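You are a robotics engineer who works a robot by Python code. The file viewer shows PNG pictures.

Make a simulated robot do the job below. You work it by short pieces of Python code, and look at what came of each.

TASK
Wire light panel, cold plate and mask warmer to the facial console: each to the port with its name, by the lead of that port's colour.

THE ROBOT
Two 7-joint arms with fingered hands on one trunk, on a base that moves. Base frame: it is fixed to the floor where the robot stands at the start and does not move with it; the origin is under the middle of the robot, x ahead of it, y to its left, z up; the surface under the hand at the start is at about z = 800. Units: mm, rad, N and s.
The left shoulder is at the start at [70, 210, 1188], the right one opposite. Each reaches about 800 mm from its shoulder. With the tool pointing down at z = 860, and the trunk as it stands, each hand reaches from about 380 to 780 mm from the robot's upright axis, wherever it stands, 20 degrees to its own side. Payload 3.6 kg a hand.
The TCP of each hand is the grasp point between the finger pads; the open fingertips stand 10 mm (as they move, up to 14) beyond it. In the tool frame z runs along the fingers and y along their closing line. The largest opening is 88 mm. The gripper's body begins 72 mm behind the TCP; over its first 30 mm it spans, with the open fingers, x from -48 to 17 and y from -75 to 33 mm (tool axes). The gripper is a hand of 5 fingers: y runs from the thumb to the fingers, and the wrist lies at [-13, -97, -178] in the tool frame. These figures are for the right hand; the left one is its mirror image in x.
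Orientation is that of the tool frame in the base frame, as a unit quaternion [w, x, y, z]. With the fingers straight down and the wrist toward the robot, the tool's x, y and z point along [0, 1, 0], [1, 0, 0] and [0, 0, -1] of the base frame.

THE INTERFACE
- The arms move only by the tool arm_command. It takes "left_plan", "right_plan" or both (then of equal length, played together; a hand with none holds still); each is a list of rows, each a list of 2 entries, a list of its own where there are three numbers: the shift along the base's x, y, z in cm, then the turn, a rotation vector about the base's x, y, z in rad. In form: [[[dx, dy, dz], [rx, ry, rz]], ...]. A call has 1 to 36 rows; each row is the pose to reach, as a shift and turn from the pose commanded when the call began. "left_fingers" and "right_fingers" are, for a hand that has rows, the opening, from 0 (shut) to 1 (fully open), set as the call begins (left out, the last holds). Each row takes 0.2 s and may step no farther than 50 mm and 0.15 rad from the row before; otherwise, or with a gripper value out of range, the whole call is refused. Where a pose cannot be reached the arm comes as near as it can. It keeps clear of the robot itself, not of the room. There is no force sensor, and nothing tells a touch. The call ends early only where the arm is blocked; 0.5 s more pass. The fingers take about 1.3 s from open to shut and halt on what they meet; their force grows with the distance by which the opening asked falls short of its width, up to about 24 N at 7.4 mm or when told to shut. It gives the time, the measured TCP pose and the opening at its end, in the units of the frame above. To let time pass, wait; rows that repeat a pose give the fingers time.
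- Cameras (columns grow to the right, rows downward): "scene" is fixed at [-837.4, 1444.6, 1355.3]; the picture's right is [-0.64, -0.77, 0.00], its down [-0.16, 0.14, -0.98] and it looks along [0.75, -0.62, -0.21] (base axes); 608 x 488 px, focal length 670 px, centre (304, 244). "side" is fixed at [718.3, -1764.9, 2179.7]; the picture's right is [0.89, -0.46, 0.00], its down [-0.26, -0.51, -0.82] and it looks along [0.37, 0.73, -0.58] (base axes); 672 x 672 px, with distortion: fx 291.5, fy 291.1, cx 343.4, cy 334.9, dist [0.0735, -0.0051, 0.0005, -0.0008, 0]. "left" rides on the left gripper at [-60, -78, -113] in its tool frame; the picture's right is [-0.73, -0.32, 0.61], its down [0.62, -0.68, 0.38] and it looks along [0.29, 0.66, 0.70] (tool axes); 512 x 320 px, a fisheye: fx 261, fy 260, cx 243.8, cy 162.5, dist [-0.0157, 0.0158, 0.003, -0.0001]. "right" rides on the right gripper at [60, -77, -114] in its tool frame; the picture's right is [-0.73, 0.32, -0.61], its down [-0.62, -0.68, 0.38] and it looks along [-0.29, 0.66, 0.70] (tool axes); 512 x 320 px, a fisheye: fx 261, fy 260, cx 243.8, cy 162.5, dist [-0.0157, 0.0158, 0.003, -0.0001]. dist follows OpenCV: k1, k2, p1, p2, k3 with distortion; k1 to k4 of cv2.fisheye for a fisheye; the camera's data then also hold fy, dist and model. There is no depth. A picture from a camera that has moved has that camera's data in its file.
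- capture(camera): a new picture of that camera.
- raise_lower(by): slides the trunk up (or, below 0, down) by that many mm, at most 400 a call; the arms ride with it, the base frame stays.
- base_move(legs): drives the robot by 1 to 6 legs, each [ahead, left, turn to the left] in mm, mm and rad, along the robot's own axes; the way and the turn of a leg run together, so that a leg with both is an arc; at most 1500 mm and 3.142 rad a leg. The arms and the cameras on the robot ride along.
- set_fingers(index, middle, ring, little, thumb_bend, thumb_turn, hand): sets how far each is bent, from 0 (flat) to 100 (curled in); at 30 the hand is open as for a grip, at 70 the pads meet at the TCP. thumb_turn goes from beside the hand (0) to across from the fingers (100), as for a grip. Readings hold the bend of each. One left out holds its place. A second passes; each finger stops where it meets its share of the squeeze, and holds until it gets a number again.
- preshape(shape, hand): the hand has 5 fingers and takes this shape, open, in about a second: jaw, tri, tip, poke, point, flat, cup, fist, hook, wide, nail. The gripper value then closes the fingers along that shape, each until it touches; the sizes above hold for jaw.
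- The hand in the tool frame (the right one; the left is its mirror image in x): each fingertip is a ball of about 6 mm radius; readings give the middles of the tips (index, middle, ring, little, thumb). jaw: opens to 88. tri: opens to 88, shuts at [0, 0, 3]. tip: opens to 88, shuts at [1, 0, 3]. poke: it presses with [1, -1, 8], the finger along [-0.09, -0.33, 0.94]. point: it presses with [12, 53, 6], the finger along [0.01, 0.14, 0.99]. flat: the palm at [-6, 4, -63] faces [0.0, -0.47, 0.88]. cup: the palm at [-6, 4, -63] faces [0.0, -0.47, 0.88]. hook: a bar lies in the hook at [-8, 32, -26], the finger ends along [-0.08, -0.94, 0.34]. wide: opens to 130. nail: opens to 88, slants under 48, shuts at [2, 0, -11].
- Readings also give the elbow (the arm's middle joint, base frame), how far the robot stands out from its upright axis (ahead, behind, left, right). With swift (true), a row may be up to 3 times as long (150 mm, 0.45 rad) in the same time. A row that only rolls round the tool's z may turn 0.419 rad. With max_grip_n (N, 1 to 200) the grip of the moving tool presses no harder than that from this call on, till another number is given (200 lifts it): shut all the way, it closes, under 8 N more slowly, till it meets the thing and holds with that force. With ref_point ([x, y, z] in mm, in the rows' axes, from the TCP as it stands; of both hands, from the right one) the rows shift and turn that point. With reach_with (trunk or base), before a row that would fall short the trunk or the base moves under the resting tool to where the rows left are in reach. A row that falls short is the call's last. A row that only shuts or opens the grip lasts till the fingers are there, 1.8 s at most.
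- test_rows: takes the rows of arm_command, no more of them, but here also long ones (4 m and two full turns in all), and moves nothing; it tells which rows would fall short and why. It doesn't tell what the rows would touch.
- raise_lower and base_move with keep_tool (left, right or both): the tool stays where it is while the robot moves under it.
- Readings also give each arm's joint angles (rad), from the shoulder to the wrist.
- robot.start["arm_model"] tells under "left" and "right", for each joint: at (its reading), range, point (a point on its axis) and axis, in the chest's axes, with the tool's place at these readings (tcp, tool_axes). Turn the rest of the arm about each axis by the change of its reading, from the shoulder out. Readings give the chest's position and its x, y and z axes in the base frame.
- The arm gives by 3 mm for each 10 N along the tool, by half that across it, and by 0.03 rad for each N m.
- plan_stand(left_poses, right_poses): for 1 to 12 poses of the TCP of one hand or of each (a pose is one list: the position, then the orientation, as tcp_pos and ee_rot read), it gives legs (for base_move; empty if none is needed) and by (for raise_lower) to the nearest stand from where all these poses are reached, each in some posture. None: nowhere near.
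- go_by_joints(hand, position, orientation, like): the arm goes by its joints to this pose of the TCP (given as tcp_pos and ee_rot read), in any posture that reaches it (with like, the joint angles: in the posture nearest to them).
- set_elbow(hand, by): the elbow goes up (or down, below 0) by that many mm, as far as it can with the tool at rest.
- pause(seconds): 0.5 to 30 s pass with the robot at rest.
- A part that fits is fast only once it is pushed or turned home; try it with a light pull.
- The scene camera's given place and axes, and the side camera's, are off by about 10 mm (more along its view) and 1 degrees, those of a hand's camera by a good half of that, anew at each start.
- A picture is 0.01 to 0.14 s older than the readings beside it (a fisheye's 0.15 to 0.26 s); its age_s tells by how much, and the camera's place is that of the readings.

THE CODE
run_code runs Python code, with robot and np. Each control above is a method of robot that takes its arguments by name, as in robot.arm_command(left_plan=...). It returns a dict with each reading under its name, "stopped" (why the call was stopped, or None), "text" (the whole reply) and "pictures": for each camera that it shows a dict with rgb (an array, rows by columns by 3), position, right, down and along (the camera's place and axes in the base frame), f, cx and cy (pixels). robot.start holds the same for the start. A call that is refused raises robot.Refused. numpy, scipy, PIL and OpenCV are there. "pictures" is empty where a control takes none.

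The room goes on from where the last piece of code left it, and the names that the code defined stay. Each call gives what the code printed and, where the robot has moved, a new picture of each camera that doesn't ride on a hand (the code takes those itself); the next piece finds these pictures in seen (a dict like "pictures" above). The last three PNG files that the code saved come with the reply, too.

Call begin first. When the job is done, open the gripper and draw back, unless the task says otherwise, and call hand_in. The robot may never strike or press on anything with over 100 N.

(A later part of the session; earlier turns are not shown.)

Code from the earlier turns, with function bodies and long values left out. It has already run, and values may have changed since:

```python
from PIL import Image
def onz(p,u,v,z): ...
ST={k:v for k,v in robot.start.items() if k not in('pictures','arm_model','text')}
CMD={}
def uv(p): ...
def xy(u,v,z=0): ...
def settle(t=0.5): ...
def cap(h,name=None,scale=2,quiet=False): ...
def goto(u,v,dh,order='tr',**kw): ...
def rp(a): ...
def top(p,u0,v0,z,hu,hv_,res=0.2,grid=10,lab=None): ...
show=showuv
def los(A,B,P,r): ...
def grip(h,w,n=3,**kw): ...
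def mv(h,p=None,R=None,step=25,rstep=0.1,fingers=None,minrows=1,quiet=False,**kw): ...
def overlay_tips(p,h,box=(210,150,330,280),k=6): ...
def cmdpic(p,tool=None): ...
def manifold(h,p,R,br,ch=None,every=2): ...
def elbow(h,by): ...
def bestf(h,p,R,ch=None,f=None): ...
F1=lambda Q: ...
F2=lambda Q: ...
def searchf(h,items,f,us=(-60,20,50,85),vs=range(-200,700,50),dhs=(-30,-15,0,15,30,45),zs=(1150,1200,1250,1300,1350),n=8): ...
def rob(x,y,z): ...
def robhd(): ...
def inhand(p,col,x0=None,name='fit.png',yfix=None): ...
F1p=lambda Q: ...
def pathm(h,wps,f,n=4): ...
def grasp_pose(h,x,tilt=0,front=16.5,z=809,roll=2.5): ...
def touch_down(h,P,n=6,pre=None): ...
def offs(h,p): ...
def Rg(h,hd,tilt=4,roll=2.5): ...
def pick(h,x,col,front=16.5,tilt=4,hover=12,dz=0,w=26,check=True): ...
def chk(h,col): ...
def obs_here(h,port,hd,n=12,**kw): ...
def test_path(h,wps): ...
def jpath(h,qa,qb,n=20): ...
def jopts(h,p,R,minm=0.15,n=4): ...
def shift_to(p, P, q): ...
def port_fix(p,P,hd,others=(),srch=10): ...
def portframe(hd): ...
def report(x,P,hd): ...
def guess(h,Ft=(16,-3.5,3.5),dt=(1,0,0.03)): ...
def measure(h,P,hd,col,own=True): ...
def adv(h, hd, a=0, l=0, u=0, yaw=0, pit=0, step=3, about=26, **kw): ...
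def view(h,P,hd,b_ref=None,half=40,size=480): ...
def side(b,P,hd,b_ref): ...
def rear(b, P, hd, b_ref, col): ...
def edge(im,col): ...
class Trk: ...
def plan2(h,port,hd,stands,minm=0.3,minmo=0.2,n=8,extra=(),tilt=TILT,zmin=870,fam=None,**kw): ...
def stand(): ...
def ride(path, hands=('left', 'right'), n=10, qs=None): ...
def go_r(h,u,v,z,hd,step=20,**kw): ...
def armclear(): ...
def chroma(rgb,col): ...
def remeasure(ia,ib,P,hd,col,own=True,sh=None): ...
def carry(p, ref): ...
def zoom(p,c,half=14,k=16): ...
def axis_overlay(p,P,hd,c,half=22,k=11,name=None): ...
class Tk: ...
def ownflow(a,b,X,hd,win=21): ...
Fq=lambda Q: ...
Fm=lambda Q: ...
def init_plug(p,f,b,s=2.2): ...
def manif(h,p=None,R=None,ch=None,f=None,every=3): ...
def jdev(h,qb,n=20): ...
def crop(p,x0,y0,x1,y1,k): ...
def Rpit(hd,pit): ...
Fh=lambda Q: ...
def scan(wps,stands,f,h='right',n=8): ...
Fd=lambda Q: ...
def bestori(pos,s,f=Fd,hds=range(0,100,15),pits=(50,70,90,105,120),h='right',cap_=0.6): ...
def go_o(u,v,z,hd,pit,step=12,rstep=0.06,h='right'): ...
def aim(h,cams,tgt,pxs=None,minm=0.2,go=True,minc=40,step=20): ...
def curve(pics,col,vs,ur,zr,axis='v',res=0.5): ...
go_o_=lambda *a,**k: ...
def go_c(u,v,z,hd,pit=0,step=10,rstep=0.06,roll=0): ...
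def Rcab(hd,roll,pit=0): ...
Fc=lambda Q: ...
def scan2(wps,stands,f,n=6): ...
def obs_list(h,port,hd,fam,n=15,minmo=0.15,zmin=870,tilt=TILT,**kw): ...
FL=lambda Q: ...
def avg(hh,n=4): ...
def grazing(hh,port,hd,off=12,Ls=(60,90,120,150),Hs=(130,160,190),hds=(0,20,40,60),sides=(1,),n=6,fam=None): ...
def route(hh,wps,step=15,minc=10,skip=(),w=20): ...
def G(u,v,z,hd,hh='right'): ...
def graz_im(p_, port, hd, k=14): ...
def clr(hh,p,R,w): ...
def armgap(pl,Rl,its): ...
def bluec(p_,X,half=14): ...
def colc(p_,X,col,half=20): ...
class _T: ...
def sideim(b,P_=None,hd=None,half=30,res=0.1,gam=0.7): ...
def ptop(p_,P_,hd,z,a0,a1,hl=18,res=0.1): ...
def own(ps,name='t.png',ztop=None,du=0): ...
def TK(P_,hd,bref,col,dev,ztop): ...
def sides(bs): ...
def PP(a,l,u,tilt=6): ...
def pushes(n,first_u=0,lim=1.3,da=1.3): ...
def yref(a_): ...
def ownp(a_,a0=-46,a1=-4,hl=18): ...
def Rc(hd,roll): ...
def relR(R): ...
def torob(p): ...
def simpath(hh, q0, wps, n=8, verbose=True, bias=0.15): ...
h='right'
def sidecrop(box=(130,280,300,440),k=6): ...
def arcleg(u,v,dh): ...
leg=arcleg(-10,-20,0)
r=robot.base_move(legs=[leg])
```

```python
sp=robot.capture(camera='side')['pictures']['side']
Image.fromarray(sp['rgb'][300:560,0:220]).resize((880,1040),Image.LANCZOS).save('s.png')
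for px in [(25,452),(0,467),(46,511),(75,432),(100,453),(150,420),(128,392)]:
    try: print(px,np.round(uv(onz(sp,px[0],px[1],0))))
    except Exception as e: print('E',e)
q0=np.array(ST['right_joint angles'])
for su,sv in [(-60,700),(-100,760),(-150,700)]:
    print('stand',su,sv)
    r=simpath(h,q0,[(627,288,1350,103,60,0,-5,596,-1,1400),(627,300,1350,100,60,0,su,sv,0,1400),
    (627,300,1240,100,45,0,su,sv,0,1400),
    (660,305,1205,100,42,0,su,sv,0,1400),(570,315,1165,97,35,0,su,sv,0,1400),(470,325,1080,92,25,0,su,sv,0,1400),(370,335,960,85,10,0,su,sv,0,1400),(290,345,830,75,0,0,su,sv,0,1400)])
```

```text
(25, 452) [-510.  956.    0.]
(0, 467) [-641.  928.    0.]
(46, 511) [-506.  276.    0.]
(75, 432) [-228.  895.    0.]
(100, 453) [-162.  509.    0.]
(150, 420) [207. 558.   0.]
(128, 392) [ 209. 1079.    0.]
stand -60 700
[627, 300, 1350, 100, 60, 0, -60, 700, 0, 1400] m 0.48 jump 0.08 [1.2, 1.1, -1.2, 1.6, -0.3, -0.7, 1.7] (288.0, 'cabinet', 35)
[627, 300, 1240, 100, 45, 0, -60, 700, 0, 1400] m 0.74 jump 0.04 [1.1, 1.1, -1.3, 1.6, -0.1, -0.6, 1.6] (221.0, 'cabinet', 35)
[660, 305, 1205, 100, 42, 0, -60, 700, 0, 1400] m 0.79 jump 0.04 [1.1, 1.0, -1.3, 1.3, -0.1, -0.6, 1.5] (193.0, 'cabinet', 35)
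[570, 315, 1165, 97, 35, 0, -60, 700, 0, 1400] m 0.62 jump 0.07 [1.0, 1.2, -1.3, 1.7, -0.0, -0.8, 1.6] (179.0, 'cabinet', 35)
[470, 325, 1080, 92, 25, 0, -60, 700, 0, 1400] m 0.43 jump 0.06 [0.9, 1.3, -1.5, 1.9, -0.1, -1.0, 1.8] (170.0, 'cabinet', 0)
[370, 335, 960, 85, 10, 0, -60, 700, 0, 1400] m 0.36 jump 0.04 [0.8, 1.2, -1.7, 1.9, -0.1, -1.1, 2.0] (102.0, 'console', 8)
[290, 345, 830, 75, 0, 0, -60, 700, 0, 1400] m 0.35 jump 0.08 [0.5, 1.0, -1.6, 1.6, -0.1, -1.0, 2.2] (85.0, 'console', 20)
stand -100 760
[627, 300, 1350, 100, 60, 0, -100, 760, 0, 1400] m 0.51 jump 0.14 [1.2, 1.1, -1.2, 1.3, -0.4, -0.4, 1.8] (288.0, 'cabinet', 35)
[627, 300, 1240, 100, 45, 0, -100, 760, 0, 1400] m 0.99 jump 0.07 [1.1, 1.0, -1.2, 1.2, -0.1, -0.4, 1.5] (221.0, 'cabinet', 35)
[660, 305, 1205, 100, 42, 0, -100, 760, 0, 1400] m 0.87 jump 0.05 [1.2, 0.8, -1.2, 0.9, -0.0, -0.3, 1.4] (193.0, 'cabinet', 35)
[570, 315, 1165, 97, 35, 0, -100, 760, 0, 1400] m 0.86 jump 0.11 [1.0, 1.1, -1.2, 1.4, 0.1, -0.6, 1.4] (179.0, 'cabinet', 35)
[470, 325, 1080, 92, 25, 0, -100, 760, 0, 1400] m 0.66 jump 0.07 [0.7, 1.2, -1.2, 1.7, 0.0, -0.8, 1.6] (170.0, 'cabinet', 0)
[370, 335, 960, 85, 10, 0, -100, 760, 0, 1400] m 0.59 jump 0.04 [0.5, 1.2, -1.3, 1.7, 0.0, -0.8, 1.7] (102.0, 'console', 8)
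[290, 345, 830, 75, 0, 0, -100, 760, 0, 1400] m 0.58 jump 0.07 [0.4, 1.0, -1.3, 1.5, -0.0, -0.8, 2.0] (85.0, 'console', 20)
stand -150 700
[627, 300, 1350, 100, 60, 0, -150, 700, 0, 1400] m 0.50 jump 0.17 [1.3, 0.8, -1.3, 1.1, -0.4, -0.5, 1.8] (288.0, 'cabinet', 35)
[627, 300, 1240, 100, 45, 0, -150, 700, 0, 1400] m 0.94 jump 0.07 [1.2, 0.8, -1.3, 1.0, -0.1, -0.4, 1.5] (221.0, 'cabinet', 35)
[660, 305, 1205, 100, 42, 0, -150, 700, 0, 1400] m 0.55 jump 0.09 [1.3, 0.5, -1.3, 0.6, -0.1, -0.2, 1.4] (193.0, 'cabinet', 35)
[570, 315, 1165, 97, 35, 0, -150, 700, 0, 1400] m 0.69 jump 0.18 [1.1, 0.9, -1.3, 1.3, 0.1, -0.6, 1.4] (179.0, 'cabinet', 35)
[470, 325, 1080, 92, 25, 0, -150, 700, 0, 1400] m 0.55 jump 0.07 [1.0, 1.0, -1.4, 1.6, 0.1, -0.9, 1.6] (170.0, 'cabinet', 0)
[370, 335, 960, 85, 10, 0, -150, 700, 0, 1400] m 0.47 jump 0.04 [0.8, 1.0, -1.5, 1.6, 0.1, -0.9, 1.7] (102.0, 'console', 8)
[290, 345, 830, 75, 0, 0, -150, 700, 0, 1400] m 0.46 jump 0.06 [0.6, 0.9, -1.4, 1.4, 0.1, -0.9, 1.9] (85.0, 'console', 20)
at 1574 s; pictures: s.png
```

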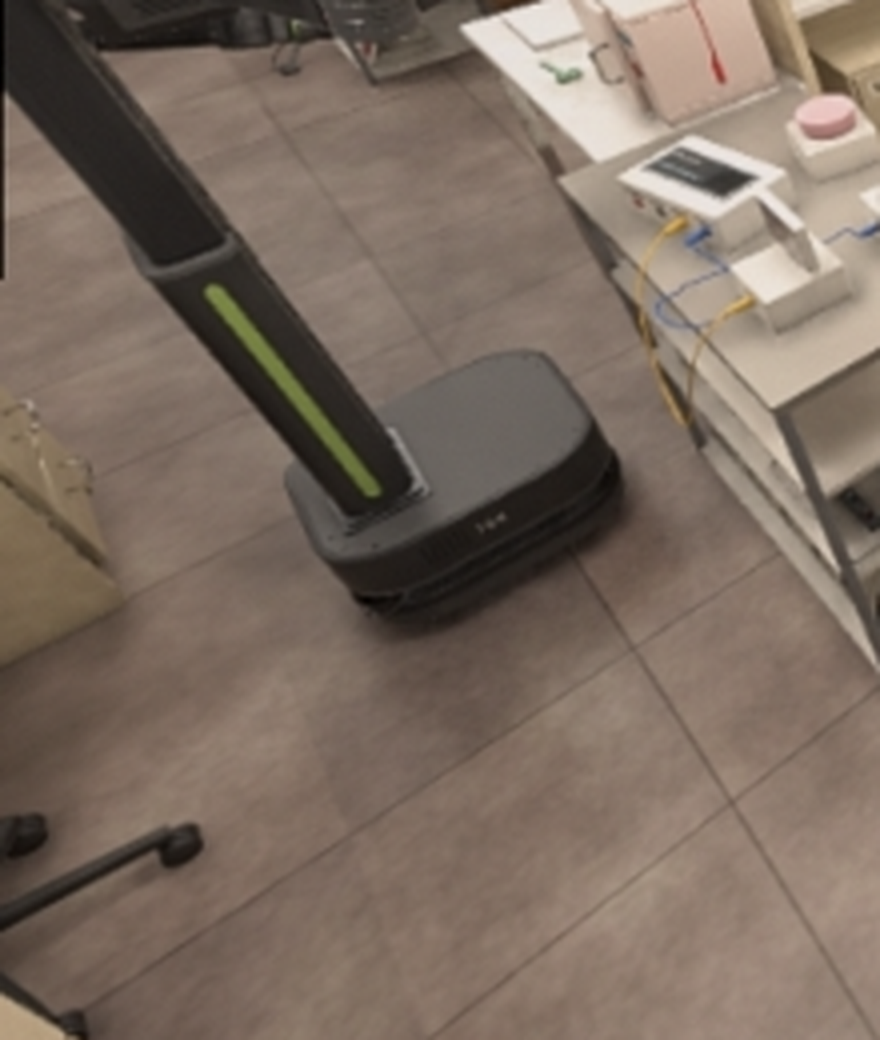

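```python
goto(-60,700,0,keep_tool='right')
show(h)
wp=[(640,305,1290,102,52),(685,305,1225,100,44)]
print(test_path(h,[(xy(*w[:3]),Rcab(w[3],w[4])) for w in wp]))
for w in wp: go_c(*w[:4],roll=w[4],step=5,rstep=0.04)
settle(3)
sidecrop((130,280,240,380),9).save('s.png')
```

```text
base None [-314.2, 634.6, 0.375]
 at uv [-59.8 705.6] dh -0.014082682594128926
right uv [ 625.8  283.  1348.4] cmd None w 0.0 q [1.28, 1.19, -1.33, 1.61, -0.38, -0.59, 1.81]
every row is in reach
right uv [ 641.4  306.  1290. ] cmd [ 640.  305. 1290.] w 0.0 q [1.26, 1.1, -1.38, 1.55, -0.24, -0.61, 1.71]
right uv [ 684.8  306.9 1225.3] cmd [ 685.  305. 1225.] w 0.0 q [1.28, 0.91, -1.48, 1.24, -0.13, -0.52, 1.67]
at 1591 s; pictures: scene, side, s.png
```

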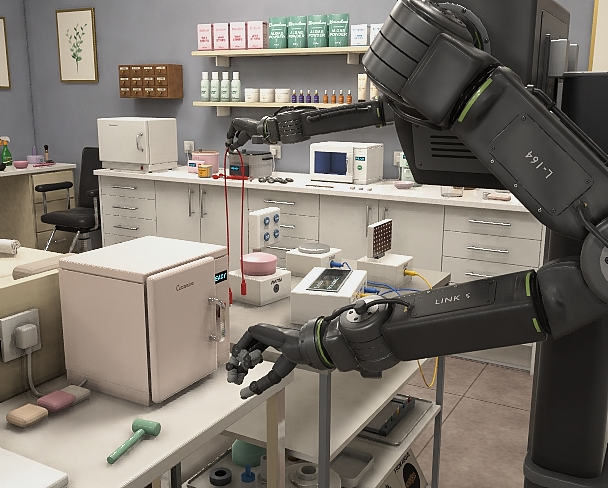

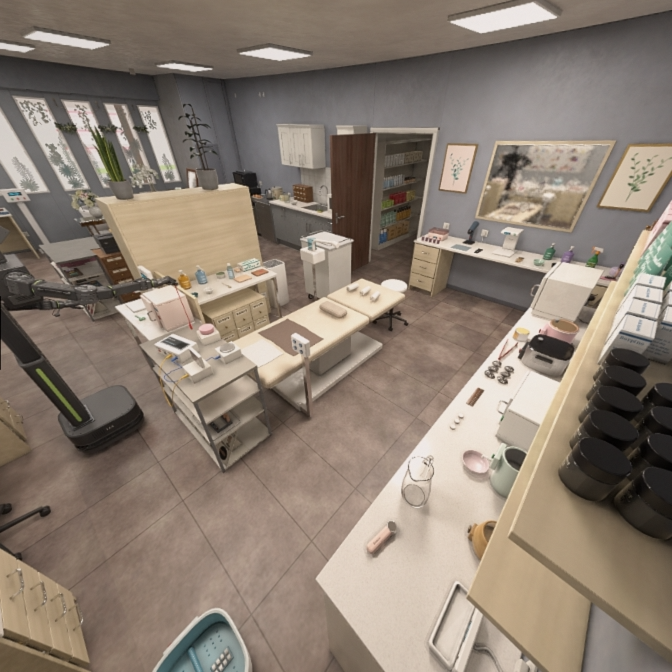

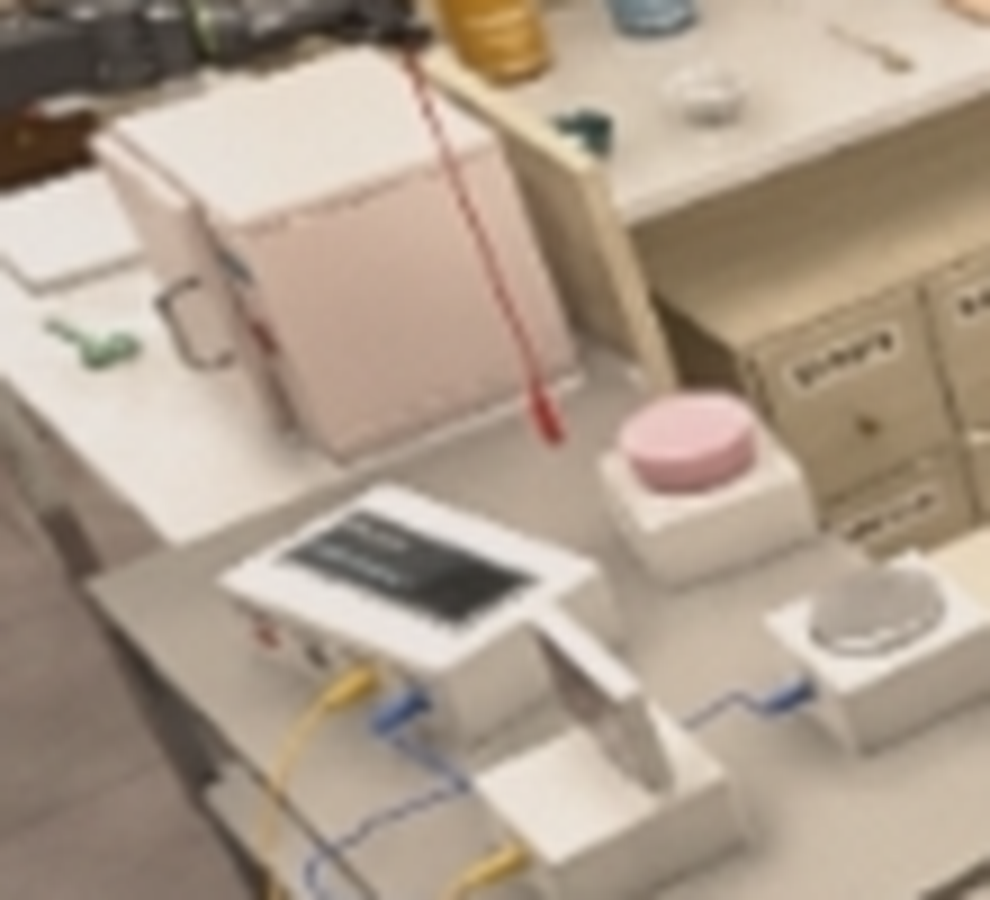

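```python
wp=[(682,305,1195,100,42),(640,308,1175,99,39),(570,315,1138,97,33)]
print(test_path(h,[(xy(*w[:3]),Rcab(w[3],w[4])) for w in wp]))
for w in wp: go_c(*w[:4],roll=w[4],step=5,rstep=0.04)
sidecrop((130,280,240,380),9).save('s.png')
a=cap(h,'r.png')
```

```text
every row is in reach
right uv [ 682.2  305.3 1195.5] cmd [ 682.  305. 1195.] w 0.0 q [1.24, 0.89, -1.46, 1.2, -0.15, -0.51, 1.69]
right uv [ 639.4  308.  1175.1] cmd [ 640.  308. 1175.] w 0.0 q [1.19, 1.0, -1.47, 1.41, -0.1, -0.61, 1.66]
right uv [ 568.8  315.6 1137.7] cmd [ 570.  315. 1138.] w 0.0 q [1.12, 1.14, -1.51, 1.68, -0.07, -0.77, 1.69]
pic 780 right [ 283.2  547.6 1183.3]
at 1600 s; pictures: scene, side, s.png, r.png
```

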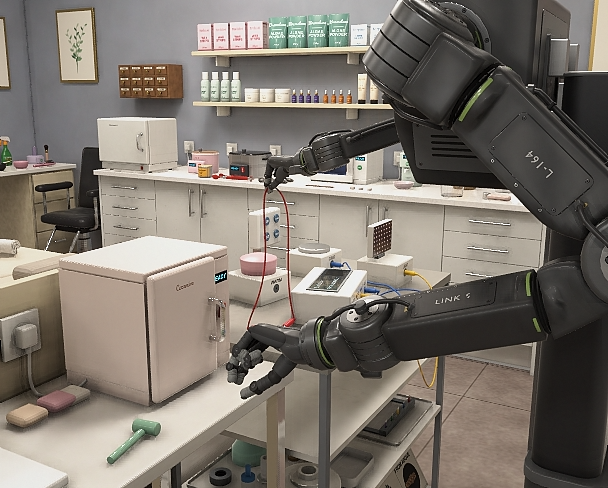

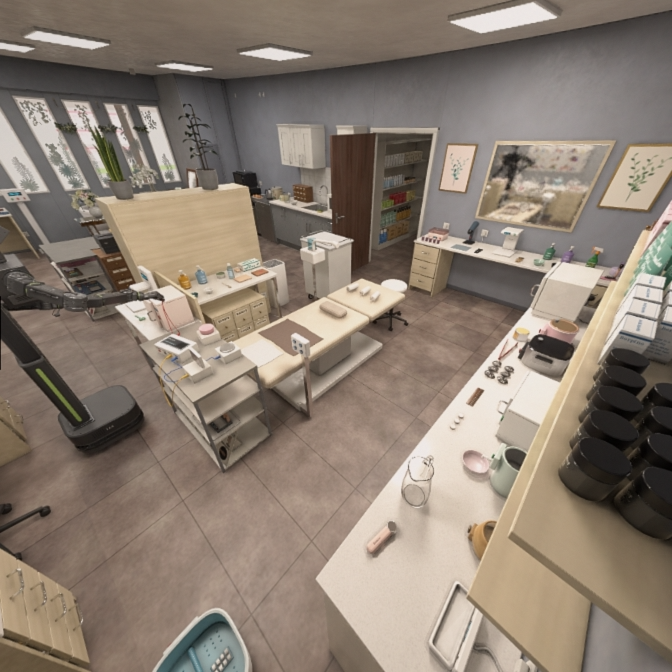

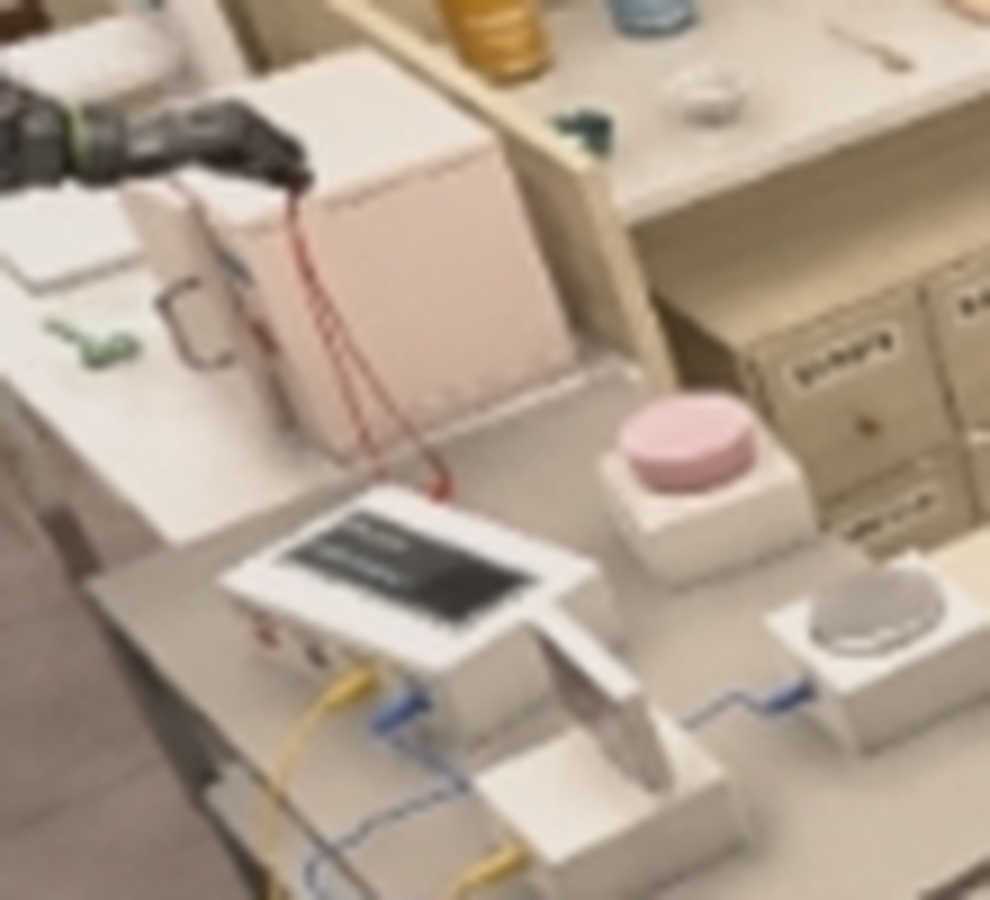

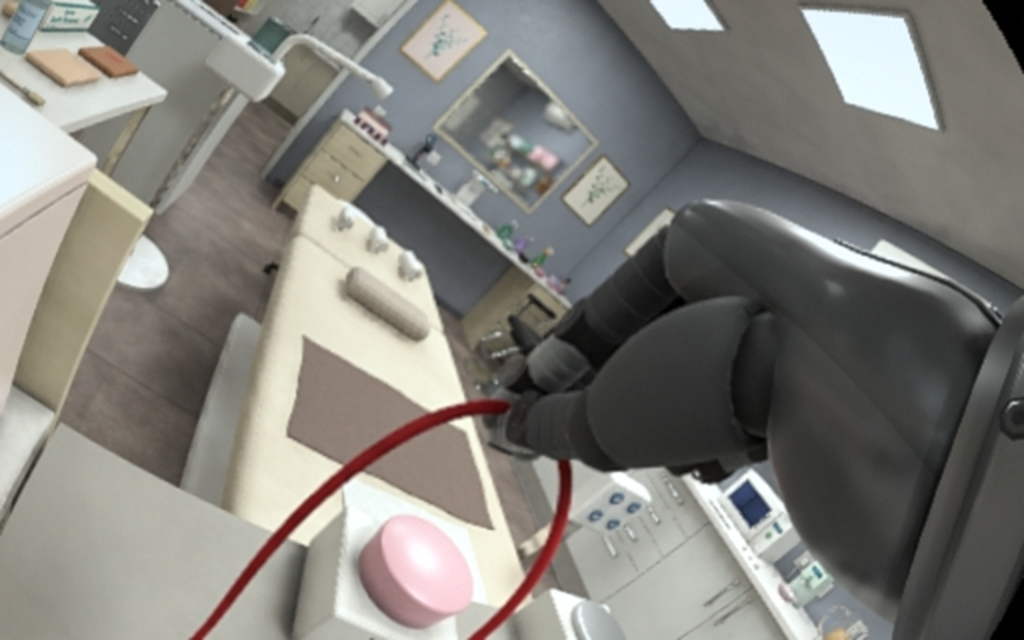

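```python
b=cap('left','l.png')
s=robot.capture(camera='scene')['pictures']['scene']['rgb']
Image.fromarray(s[170:360,200:380]).resize((900,950),Image.LANCZOS).save('s.png')
show('left')
```

```text
pic 781 left [-253.8  866.  1007.1]
left uv [214.8 958.7 984. ] cmd None w 13.0 q [-0.97, 0.04, 0.08, 2.21, -1.06, -0.03, 0.57]
at 1600 s; pictures: l.png, s.png
```

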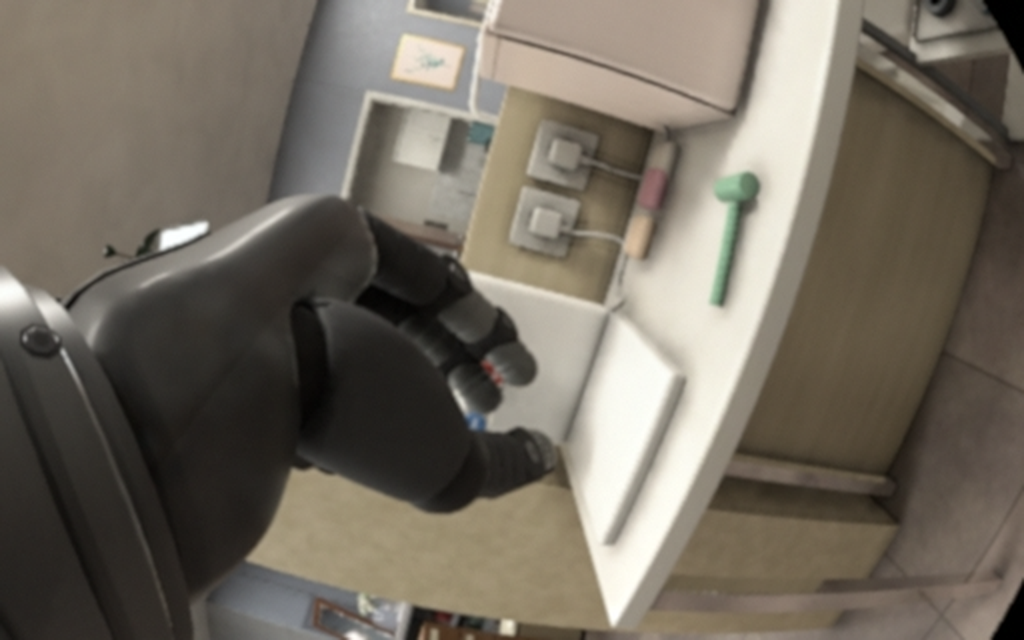

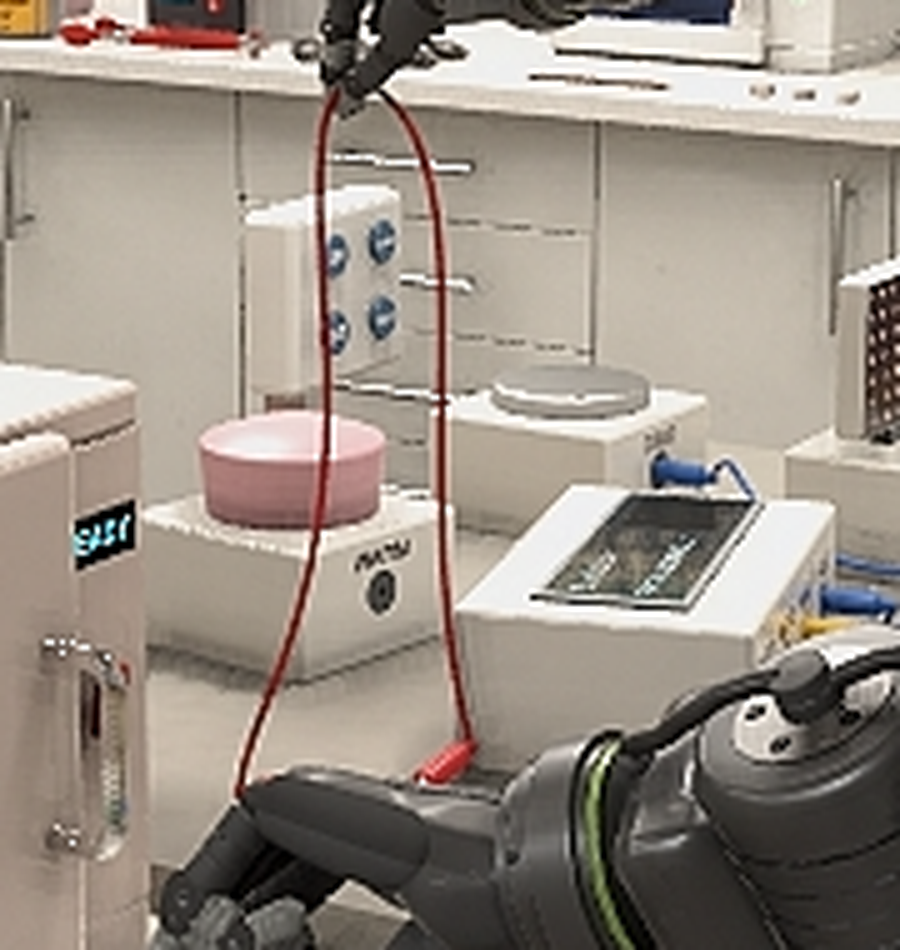

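```python
print(test_path(h,[(xy(570,315,1138),Rcab(97,0))]))
go_c(570,315,1138,97,roll=-3,step=5,rstep=0.05)
a=cap(h,'r.png')
t=top(a,600,320,806,150,150,res=0.4,grid=20)
Image.fromarray(t).save('t.png')
```

```text
every row is in reach
right uv [ 570.3  315.4 1136.9] cmd [ 570.  315. 1138.] w 0.0 q [1.43, 0.98, -1.61, 1.33, 1.12, -0.93, 0.77]
pic 782 right [ 335.4  552.7 1247.6]
at 1603 s; pictures: scene, side, r.png, t.png
```

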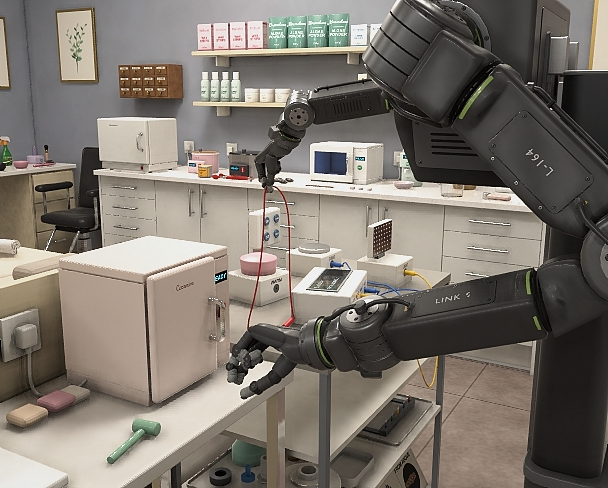

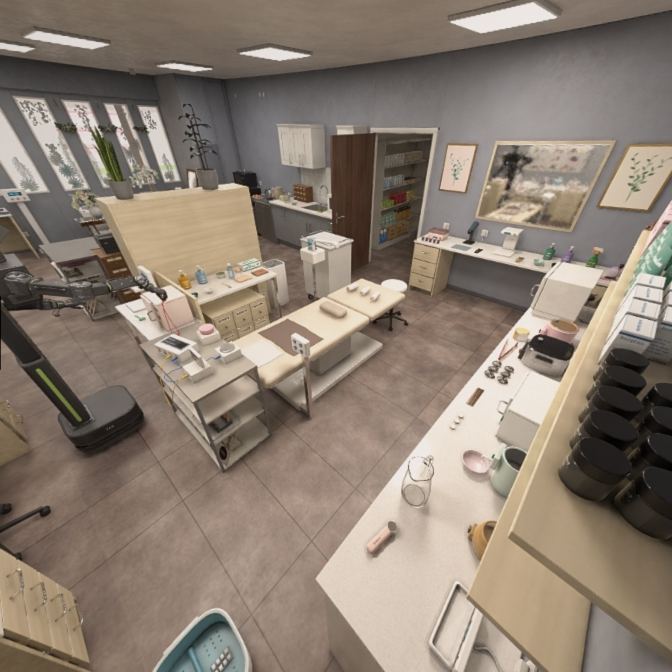

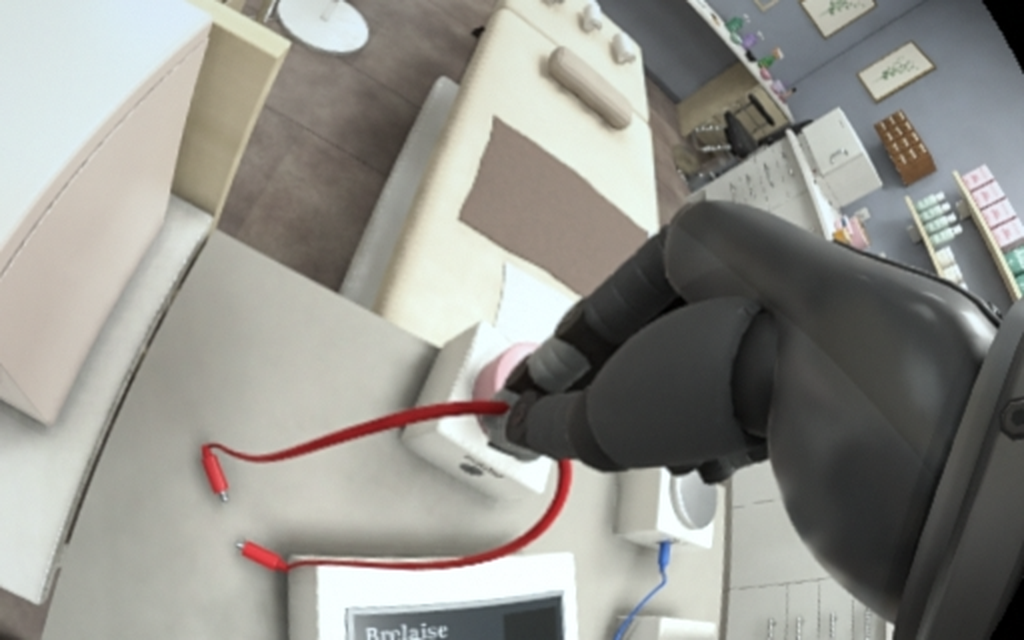

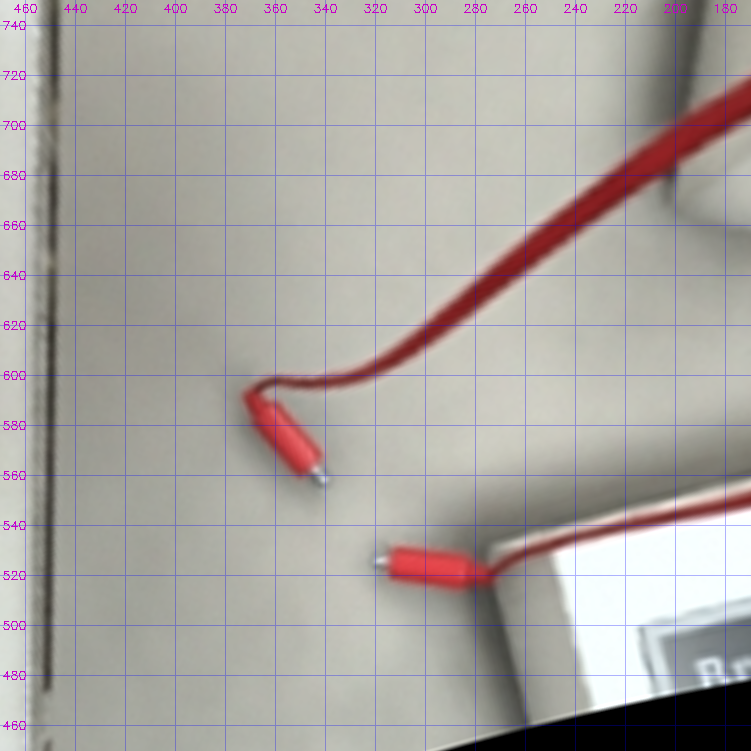

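```python
q0=np.array(ST['right_joint angles'])
for su,sv in [(40,640),(50,680)]:
    print('stand',su,sv)
    r=simpath(h,q0,[(570,315,1138,97,-3,0,-60,705,0,1400),(590,320,1200,100,10,0,-60,705,0,1400),(640,320,1220,100,20,0,-60,705,0,1400),(640,320,1220,100,20,0,su,sv,0,1400),
    (800,315,1215,105,25,0,su,sv,0,1400),(800,315,1148,105,15,0,su,sv,0,1400),(700,315,1138,103,5,0,su,sv,0,1400),(607,318,1101,100,0,0,su,sv,0,1400),(514,322,1024,95,0,0,su,sv,0,1400),(514,322,1024,95,0,0,-60,705,0,1400),(440,328,919,90,0,0,-60,705,0,1400),(290,340,830,80,0,0,-60,705,0,1400)])
print(ride([(-60,705,0,1400),(50,680,0,1400)],hands=('left',)))
```

```text
stand 40 640
[590, 320, 1200, 100, 10, 0, -60, 705, 0, 1400] m 0.50 jump 0.05 [1.5, 1.0, -1.7, 1.5, 1.0, -0.8, 0.9] (192.0, 'cabinet', 0)
[640, 320, 1220, 100, 20, 0, -60, 705, 0, 1400] m 0.60 jump 0.04 [1.5, 1.0, -1.6, 1.3, 0.8, -0.7, 1.0] (220.0, 'cabinet', 12)
[640, 320, 1220, 100, 20, 0, 40, 640, 0, 1400] m 0.45 jump 0.13 [1.7, 1.1, -1.8, 1.9, 0.6, -1.0, 1.4] (230.0, 'cabinet', 12)
[800, 315, 1215, 105, 25, 0, 40, 640, 0, 1400] m 0.49 jump 0.20 [1.5, 0.7, -1.6, 1.1, 0.7, -0.6, 1.0] (230.0, 'cabinet', 12)
[800, 315, 1148, 105, 15, 0, 40, 640, 0, 1400] m 0.77 jump 0.08 [1.4, 0.6, -1.6, 0.8, 1.0, -0.6, 0.7] (193.0, 'cabinet', 0)
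[700, 315, 1138, 103, 5, 0, 40, 640, 0, 1400] m 0.59 jump 0.14 [1.4, 0.9, -1.7, 1.4, 1.0, -0.8, 0.9] (188.0, 'cabinet', 0)
[607, 318, 1101, 100, 0, 0, 40, 640, 0, 1400] m 0.50 jump 0.08 [1.5, 1.1, -1.8, 1.7, 0.8, -0.9, 1.2] (172.0, 'cabinet', 0)
[514, 322, 1024, 95, 0, 0, 40, 640, 0, 1400] m 0.48 jump 0.09 [1.4, 1.1, -2.1, 2.0, 0.4, -0.9, 1.7] (128.0, 'cabinet', 35)
[514, 322, 1024, 95, 0, 0, -60, 705, 0, 1400] m 0.51 jump 0.12 [1.2, 1.0, -1.7, 1.5, 0.7, -0.7, 1.2] (128.0, 'cabinet', 35)
[440, 328, 919, 90, 0, 0, -60, 705, 0, 1400] m 0.68 jump 0.09 [0.9, 1.0, -1.7, 1.5, 0.3, -0.7, 1.7] (57.0, 'console', 8)
[290, 340, 830, 80, 0, 0, -60, 705, 0, 1400] m 0.48 jump 0.13 [0.7, 1.0, -1.9, 1.6, -0.1, -0.9, 2.3] (48.0, 'console', 23)
stand 50 680
[590, 320, 1200, 100, 10, 0, -60, 705, 0, 1400] m 0.50 jump 0.05 [1.5, 1.0, -1.7, 1.5, 1.0, -0.8, 0.9] (192.0, 'cabinet', 0)
[640, 320, 1220, 100, 20, 0, -60, 705, 0, 1400] m 0.60 jump 0.04 [1.5, 1.0, -1.6, 1.3, 0.8, -0.7, 1.0] (220.0, 'cabinet', 12)
[640, 320, 1220, 100, 20, 0, 50, 680, 0, 1400] m 0.54 jump 0.12 [1.7, 1.2, -1.9, 1.9, 0.6, -0.9, 1.3] (230.0, 'cabinet', 12)
[800, 315, 1215, 105, 25, 0, 50, 680, 0, 1400] m 0.57 jump 0.20 [1.5, 0.8, -1.6, 1.1, 0.8, -0.5, 0.9] (230.0, 'cabinet', 12)
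[800, 315, 1148, 105, 15, 0, 50, 680, 0, 1400] m 0.77 jump 0.08 [1.4, 0.7, -1.6, 0.8, 1.1, -0.5, 0.5] (193.0, 'cabinet', 0)
[700, 315, 1138, 103, 5, 0, 50, 680, 0, 1400] m 0.64 jump 0.14 [1.4, 1.0, -1.7, 1.4, 1.0, -0.8, 0.8] (188.0, 'cabinet', 0)
[607, 318, 1101, 100, 0, 0, 50, 680, 0, 1400] m 0.56 jump 0.08 [1.4, 1.2, -1.8, 1.7, 0.9, -0.9, 1.1] (172.0, 'cabinet', 0)
[514, 322, 1024, 95, 0, 0, 50, 680, 0, 1400] m 0.47 jump 0.10 [1.4, 1.3, -2.1, 2.0, 0.4, -0.8, 1.6] (128.0, 'cabinet', 35)
[514, 322, 1024, 95, 0, 0, -60, 705, 0, 1400] m 0.55 jump 0.12 [1.2, 1.0, -1.7, 1.5, 0.7, -0.7, 1.2] (128.0, 'cabinet', 35)
[440, 328, 919, 90, 0, 0, -60, 705, 0, 1400] m 0.68 jump 0.09 [0.9, 1.0, -1.7, 1.5, 0.3, -0.7, 1.7] (57.0, 'console', 8)
[290, 340, 830, 80, 0, 0, -60, 705, 0, 1400] m 0.48 jump 0.13 [0.7, 1.0, -1.9, 1.6, -0.1, -0.9, 2.3] (48.0, 'console', 23)
  to [-60.0, 705.0, 0.0, 1400.0] left (272.0, 'ltable', 0, np.float64(0.0)) tcp [214. 963. 982.]
  to [50.0, 680.0, 0.0, 1400.0] left (191.0, 'cabinet', 4, np.float64(1.0)) tcp [324. 938. 982.]
None
at 1603 s; pictures: none, as the robot has not moved
```

```python
go_c(575,322,1205,100,roll=5,step=5,rstep=0.04)
go_c(640,320,1220,100,roll=15,step=5,rstep=0.04)
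goto(40,640,0,keep_tool='right')
wp=[(800,318,1215,105,22)]
print(test_path(h,[(xy(*w[:3]),Rcab(w[3],w[4])) for w in wp]))
for w in wp: go_c(*w[:4],roll=w[4],step=5,rstep=0.04)
go_c(800,318,1190,105,roll=8,step=4,rstep=0.04)
settle(4)
a=cap(h,'r.png')
sidecrop((130,280,240,380),9).save('s.png')
```

```text
right uv [ 577.4  324.4 1204.9] cmd [ 575.  322. 1205.] w 0.0 q [1.55, 1.04, -1.61, 1.48, 1.05, -0.94, 0.82]
right uv [ 641.7  322.7 1217.5] cmd [ 640.  320. 1220.] w 0.0 q [1.51, 0.92, -1.58, 1.28, 0.92, -0.78, 0.85]
base None [-193.4, 605.6, 0.382]
 at uv [ 42.  634.3] dh 0.386987773997447
every row is in reach
right uv [ 801.1  318.3 1214.9] cmd [ 800.  318. 1215.] w 0.0 q [1.48, 0.71, -1.57, 1.07, 0.82, -0.63, 0.87]
right uv [ 800.8  317.4 1189.4] cmd [ 800.  318. 1190.] w 0.0 q [1.48, 0.55, -1.54, 0.74, 1.21, -0.76, 0.45]
pic 783 right [ 523.   623.6 1282.9]
at 1627 s; pictures: scene, side, r.png, s.png
```

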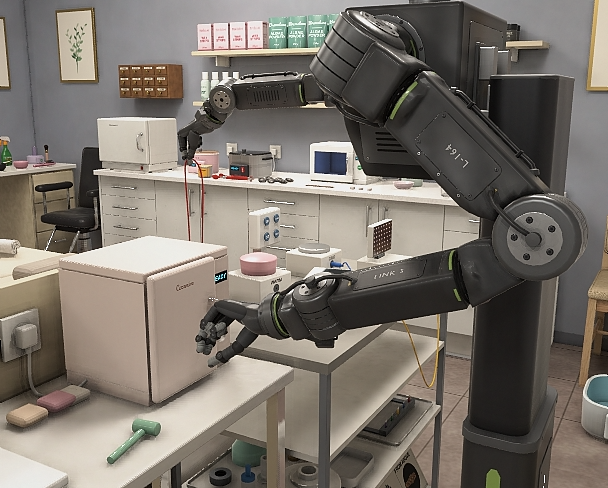

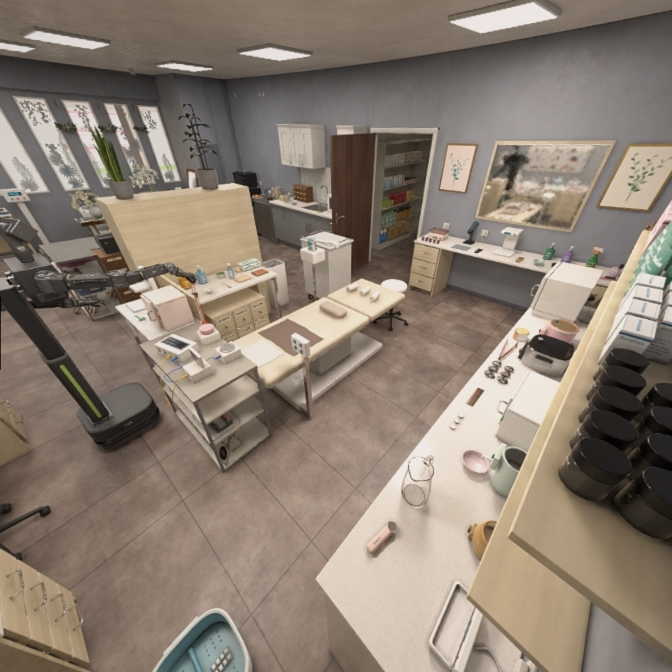

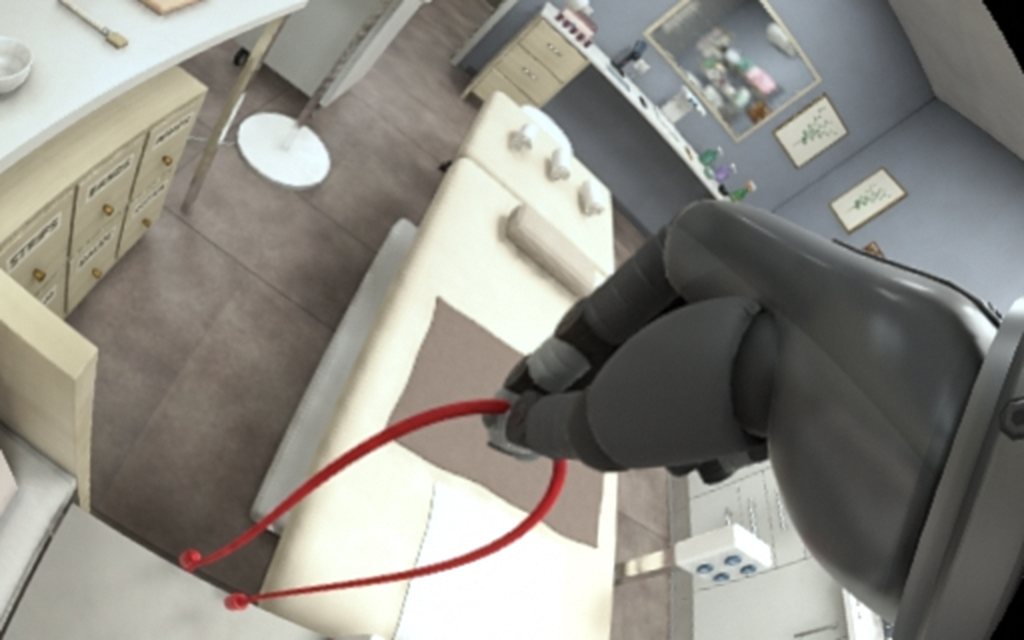

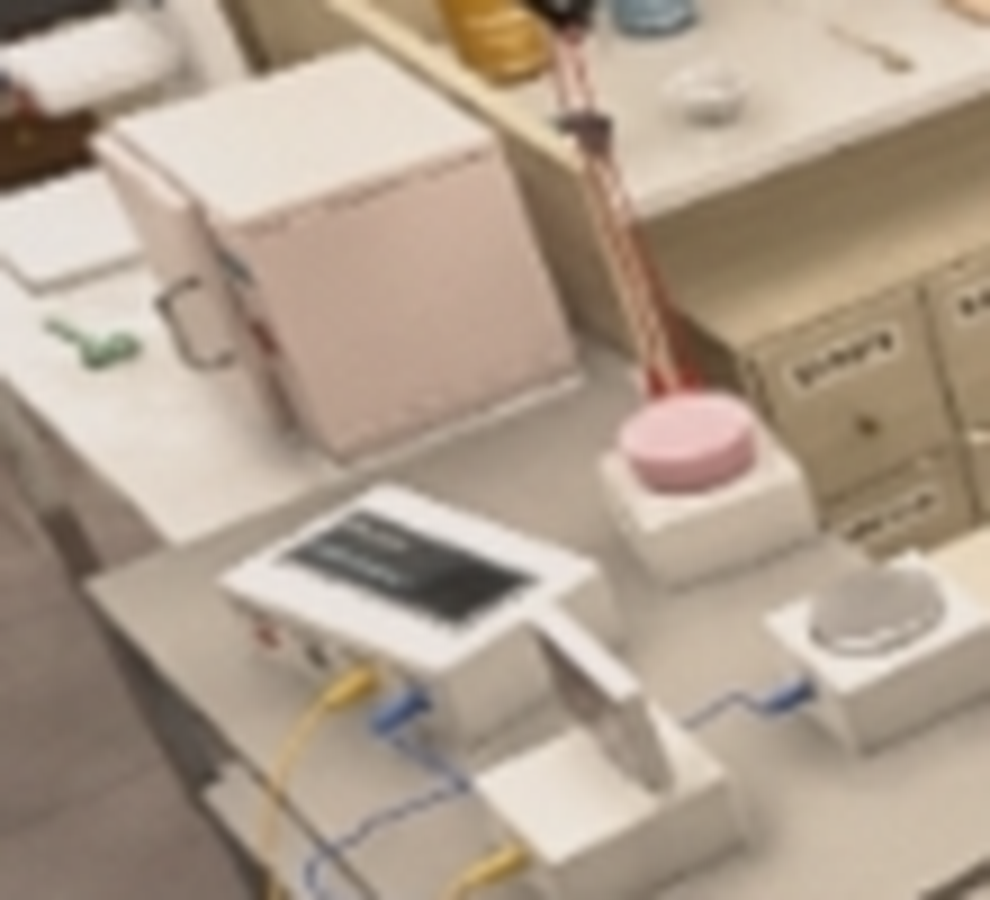

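```python
wp=[(805,318,1205,105,14),(832,318,1200,105,16)]
print(test_path(h,[(xy(*w[:3]),Rcab(w[3],w[4])) for w in wp+[(832,318,1150,105,14)]]))
for w in wp: go_c(*w[:4],roll=w[4],step=3,rstep=0.04)
settle(3)
a1=cap(h,quiet=True)
go_c(832,318,1150,105,roll=14,step=3,rstep=0.04)
go_c(790,318,1150,105,roll=5,step=3,rstep=0.04)
a2=cap(h,quiet=True)
Image.fromarray(np.hstack([x['rgb'][200:320,20:240] for x in (a1,a2)])).resize((1320,360),Image.LANCZOS).save('r.png')
sidecrop((130,280,240,380),9).save('s.png')
```

```text
every row is in reach
right uv [ 805.3  318.1 1204.2] cmd [ 805.  318. 1205.] w 0.0 q [1.52, 0.61, -1.64, 0.87, 1.14, -0.67, 0.61]
right uv [ 832.   316.8 1200.9] cmd [ 832.  318. 1200.] w 0.0 q [1.49, 0.48, -1.59, 0.61, 1.22, -0.59, 0.44]
right uv [ 833.9  319.2 1151.5] cmd [ 832.  318. 1150.] w 0.0 q [1.4, 0.32, -1.48, 0.3, 1.35, -0.53, 0.18]
right uv [ 791.2  318.2 1149.9] cmd [ 790.  318. 1150.] w 0.0 q [1.43, 0.54, -1.56, 0.71, 1.25, -0.75, 0.43]
at 1645 s; pictures: scene, side, r.png, s.png
```

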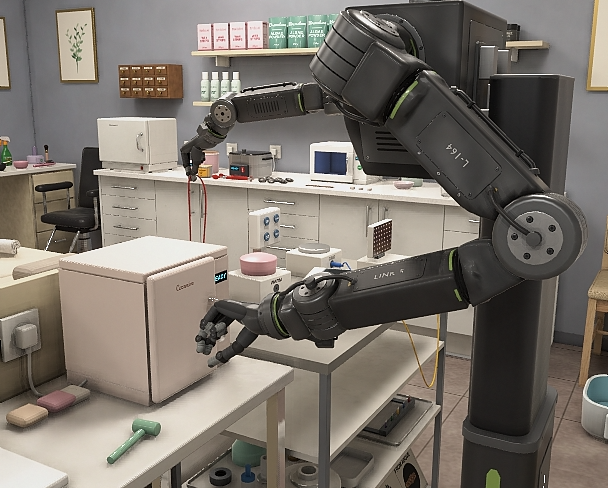

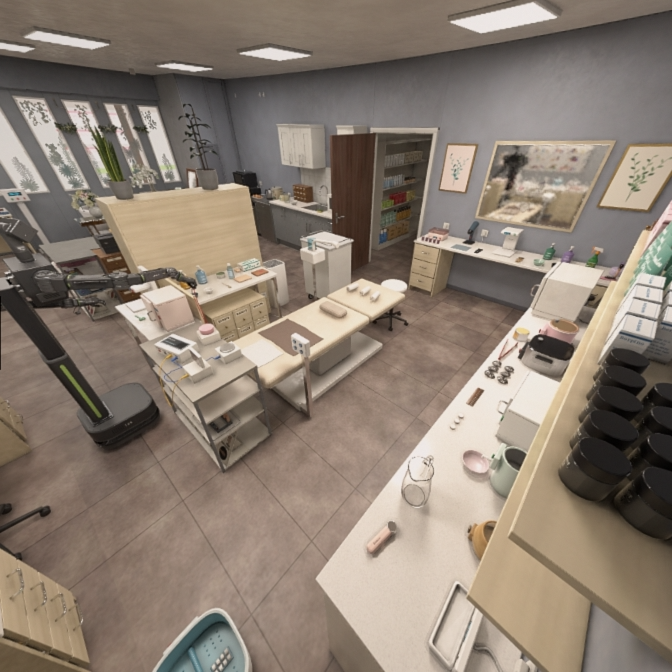

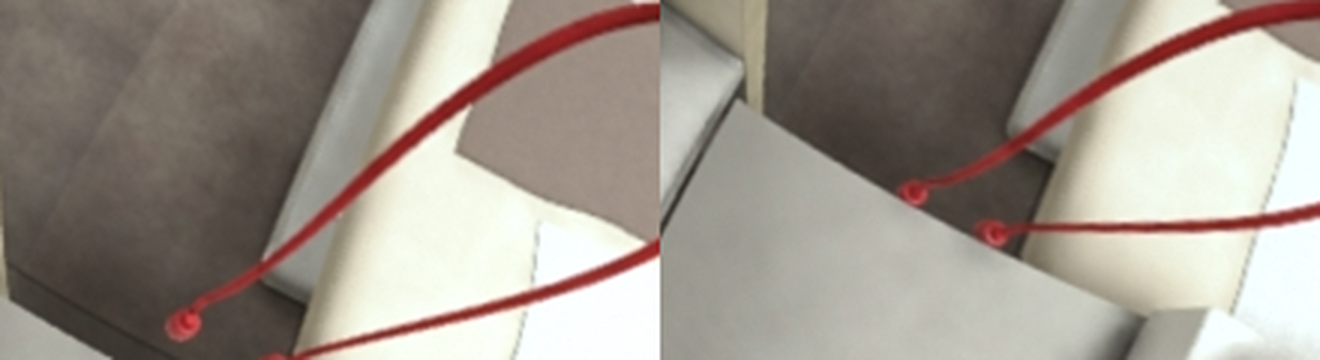

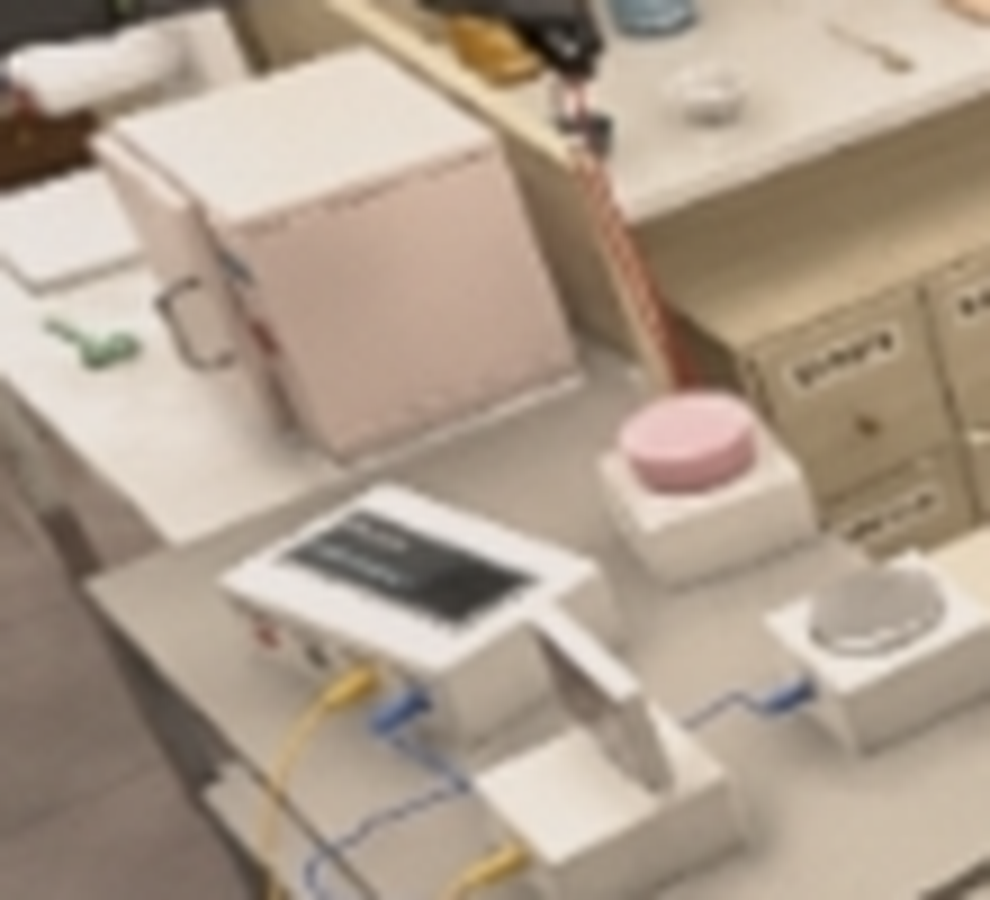

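```python
go_c(700,320,1138,103,roll=0,step=5,rstep=0.04)
go_c(607,322,1096,100,roll=-3,step=5,rstep=0.04)
a1=cap(h,quiet=True)
go_c(520,326,1022,97,roll=0,step=5,rstep=0.04)
a2=cap(h,'r.png')
Image.fromarray(np.hstack([top(x,720,320,806,100,100,res=0.4,grid=20) for x in (a1,a2)])).save('t.png')
```

```text
right uv [ 700.7  320.5 1137.8] cmd [ 700.  320. 1138.] w 0.0 q [1.44, 0.85, -1.63, 1.32, 1.06, -0.9, 0.83]
right uv [ 607.8  321.2 1096.1] cmd [ 607.  322. 1096.] w 0.0 q [1.37, 1.06, -1.68, 1.71, 0.88, -0.96, 1.12]
right uv [ 521.   326.7 1020.8] cmd [ 520.  326. 1022.] w 0.0 q [1.12, 1.18, -1.71, 1.96, 0.44, -0.97, 1.52]
pic 787 right [ 279.1  543.9 1127.4]
at 1661 s; pictures: scene, side, r.png, t.png
```

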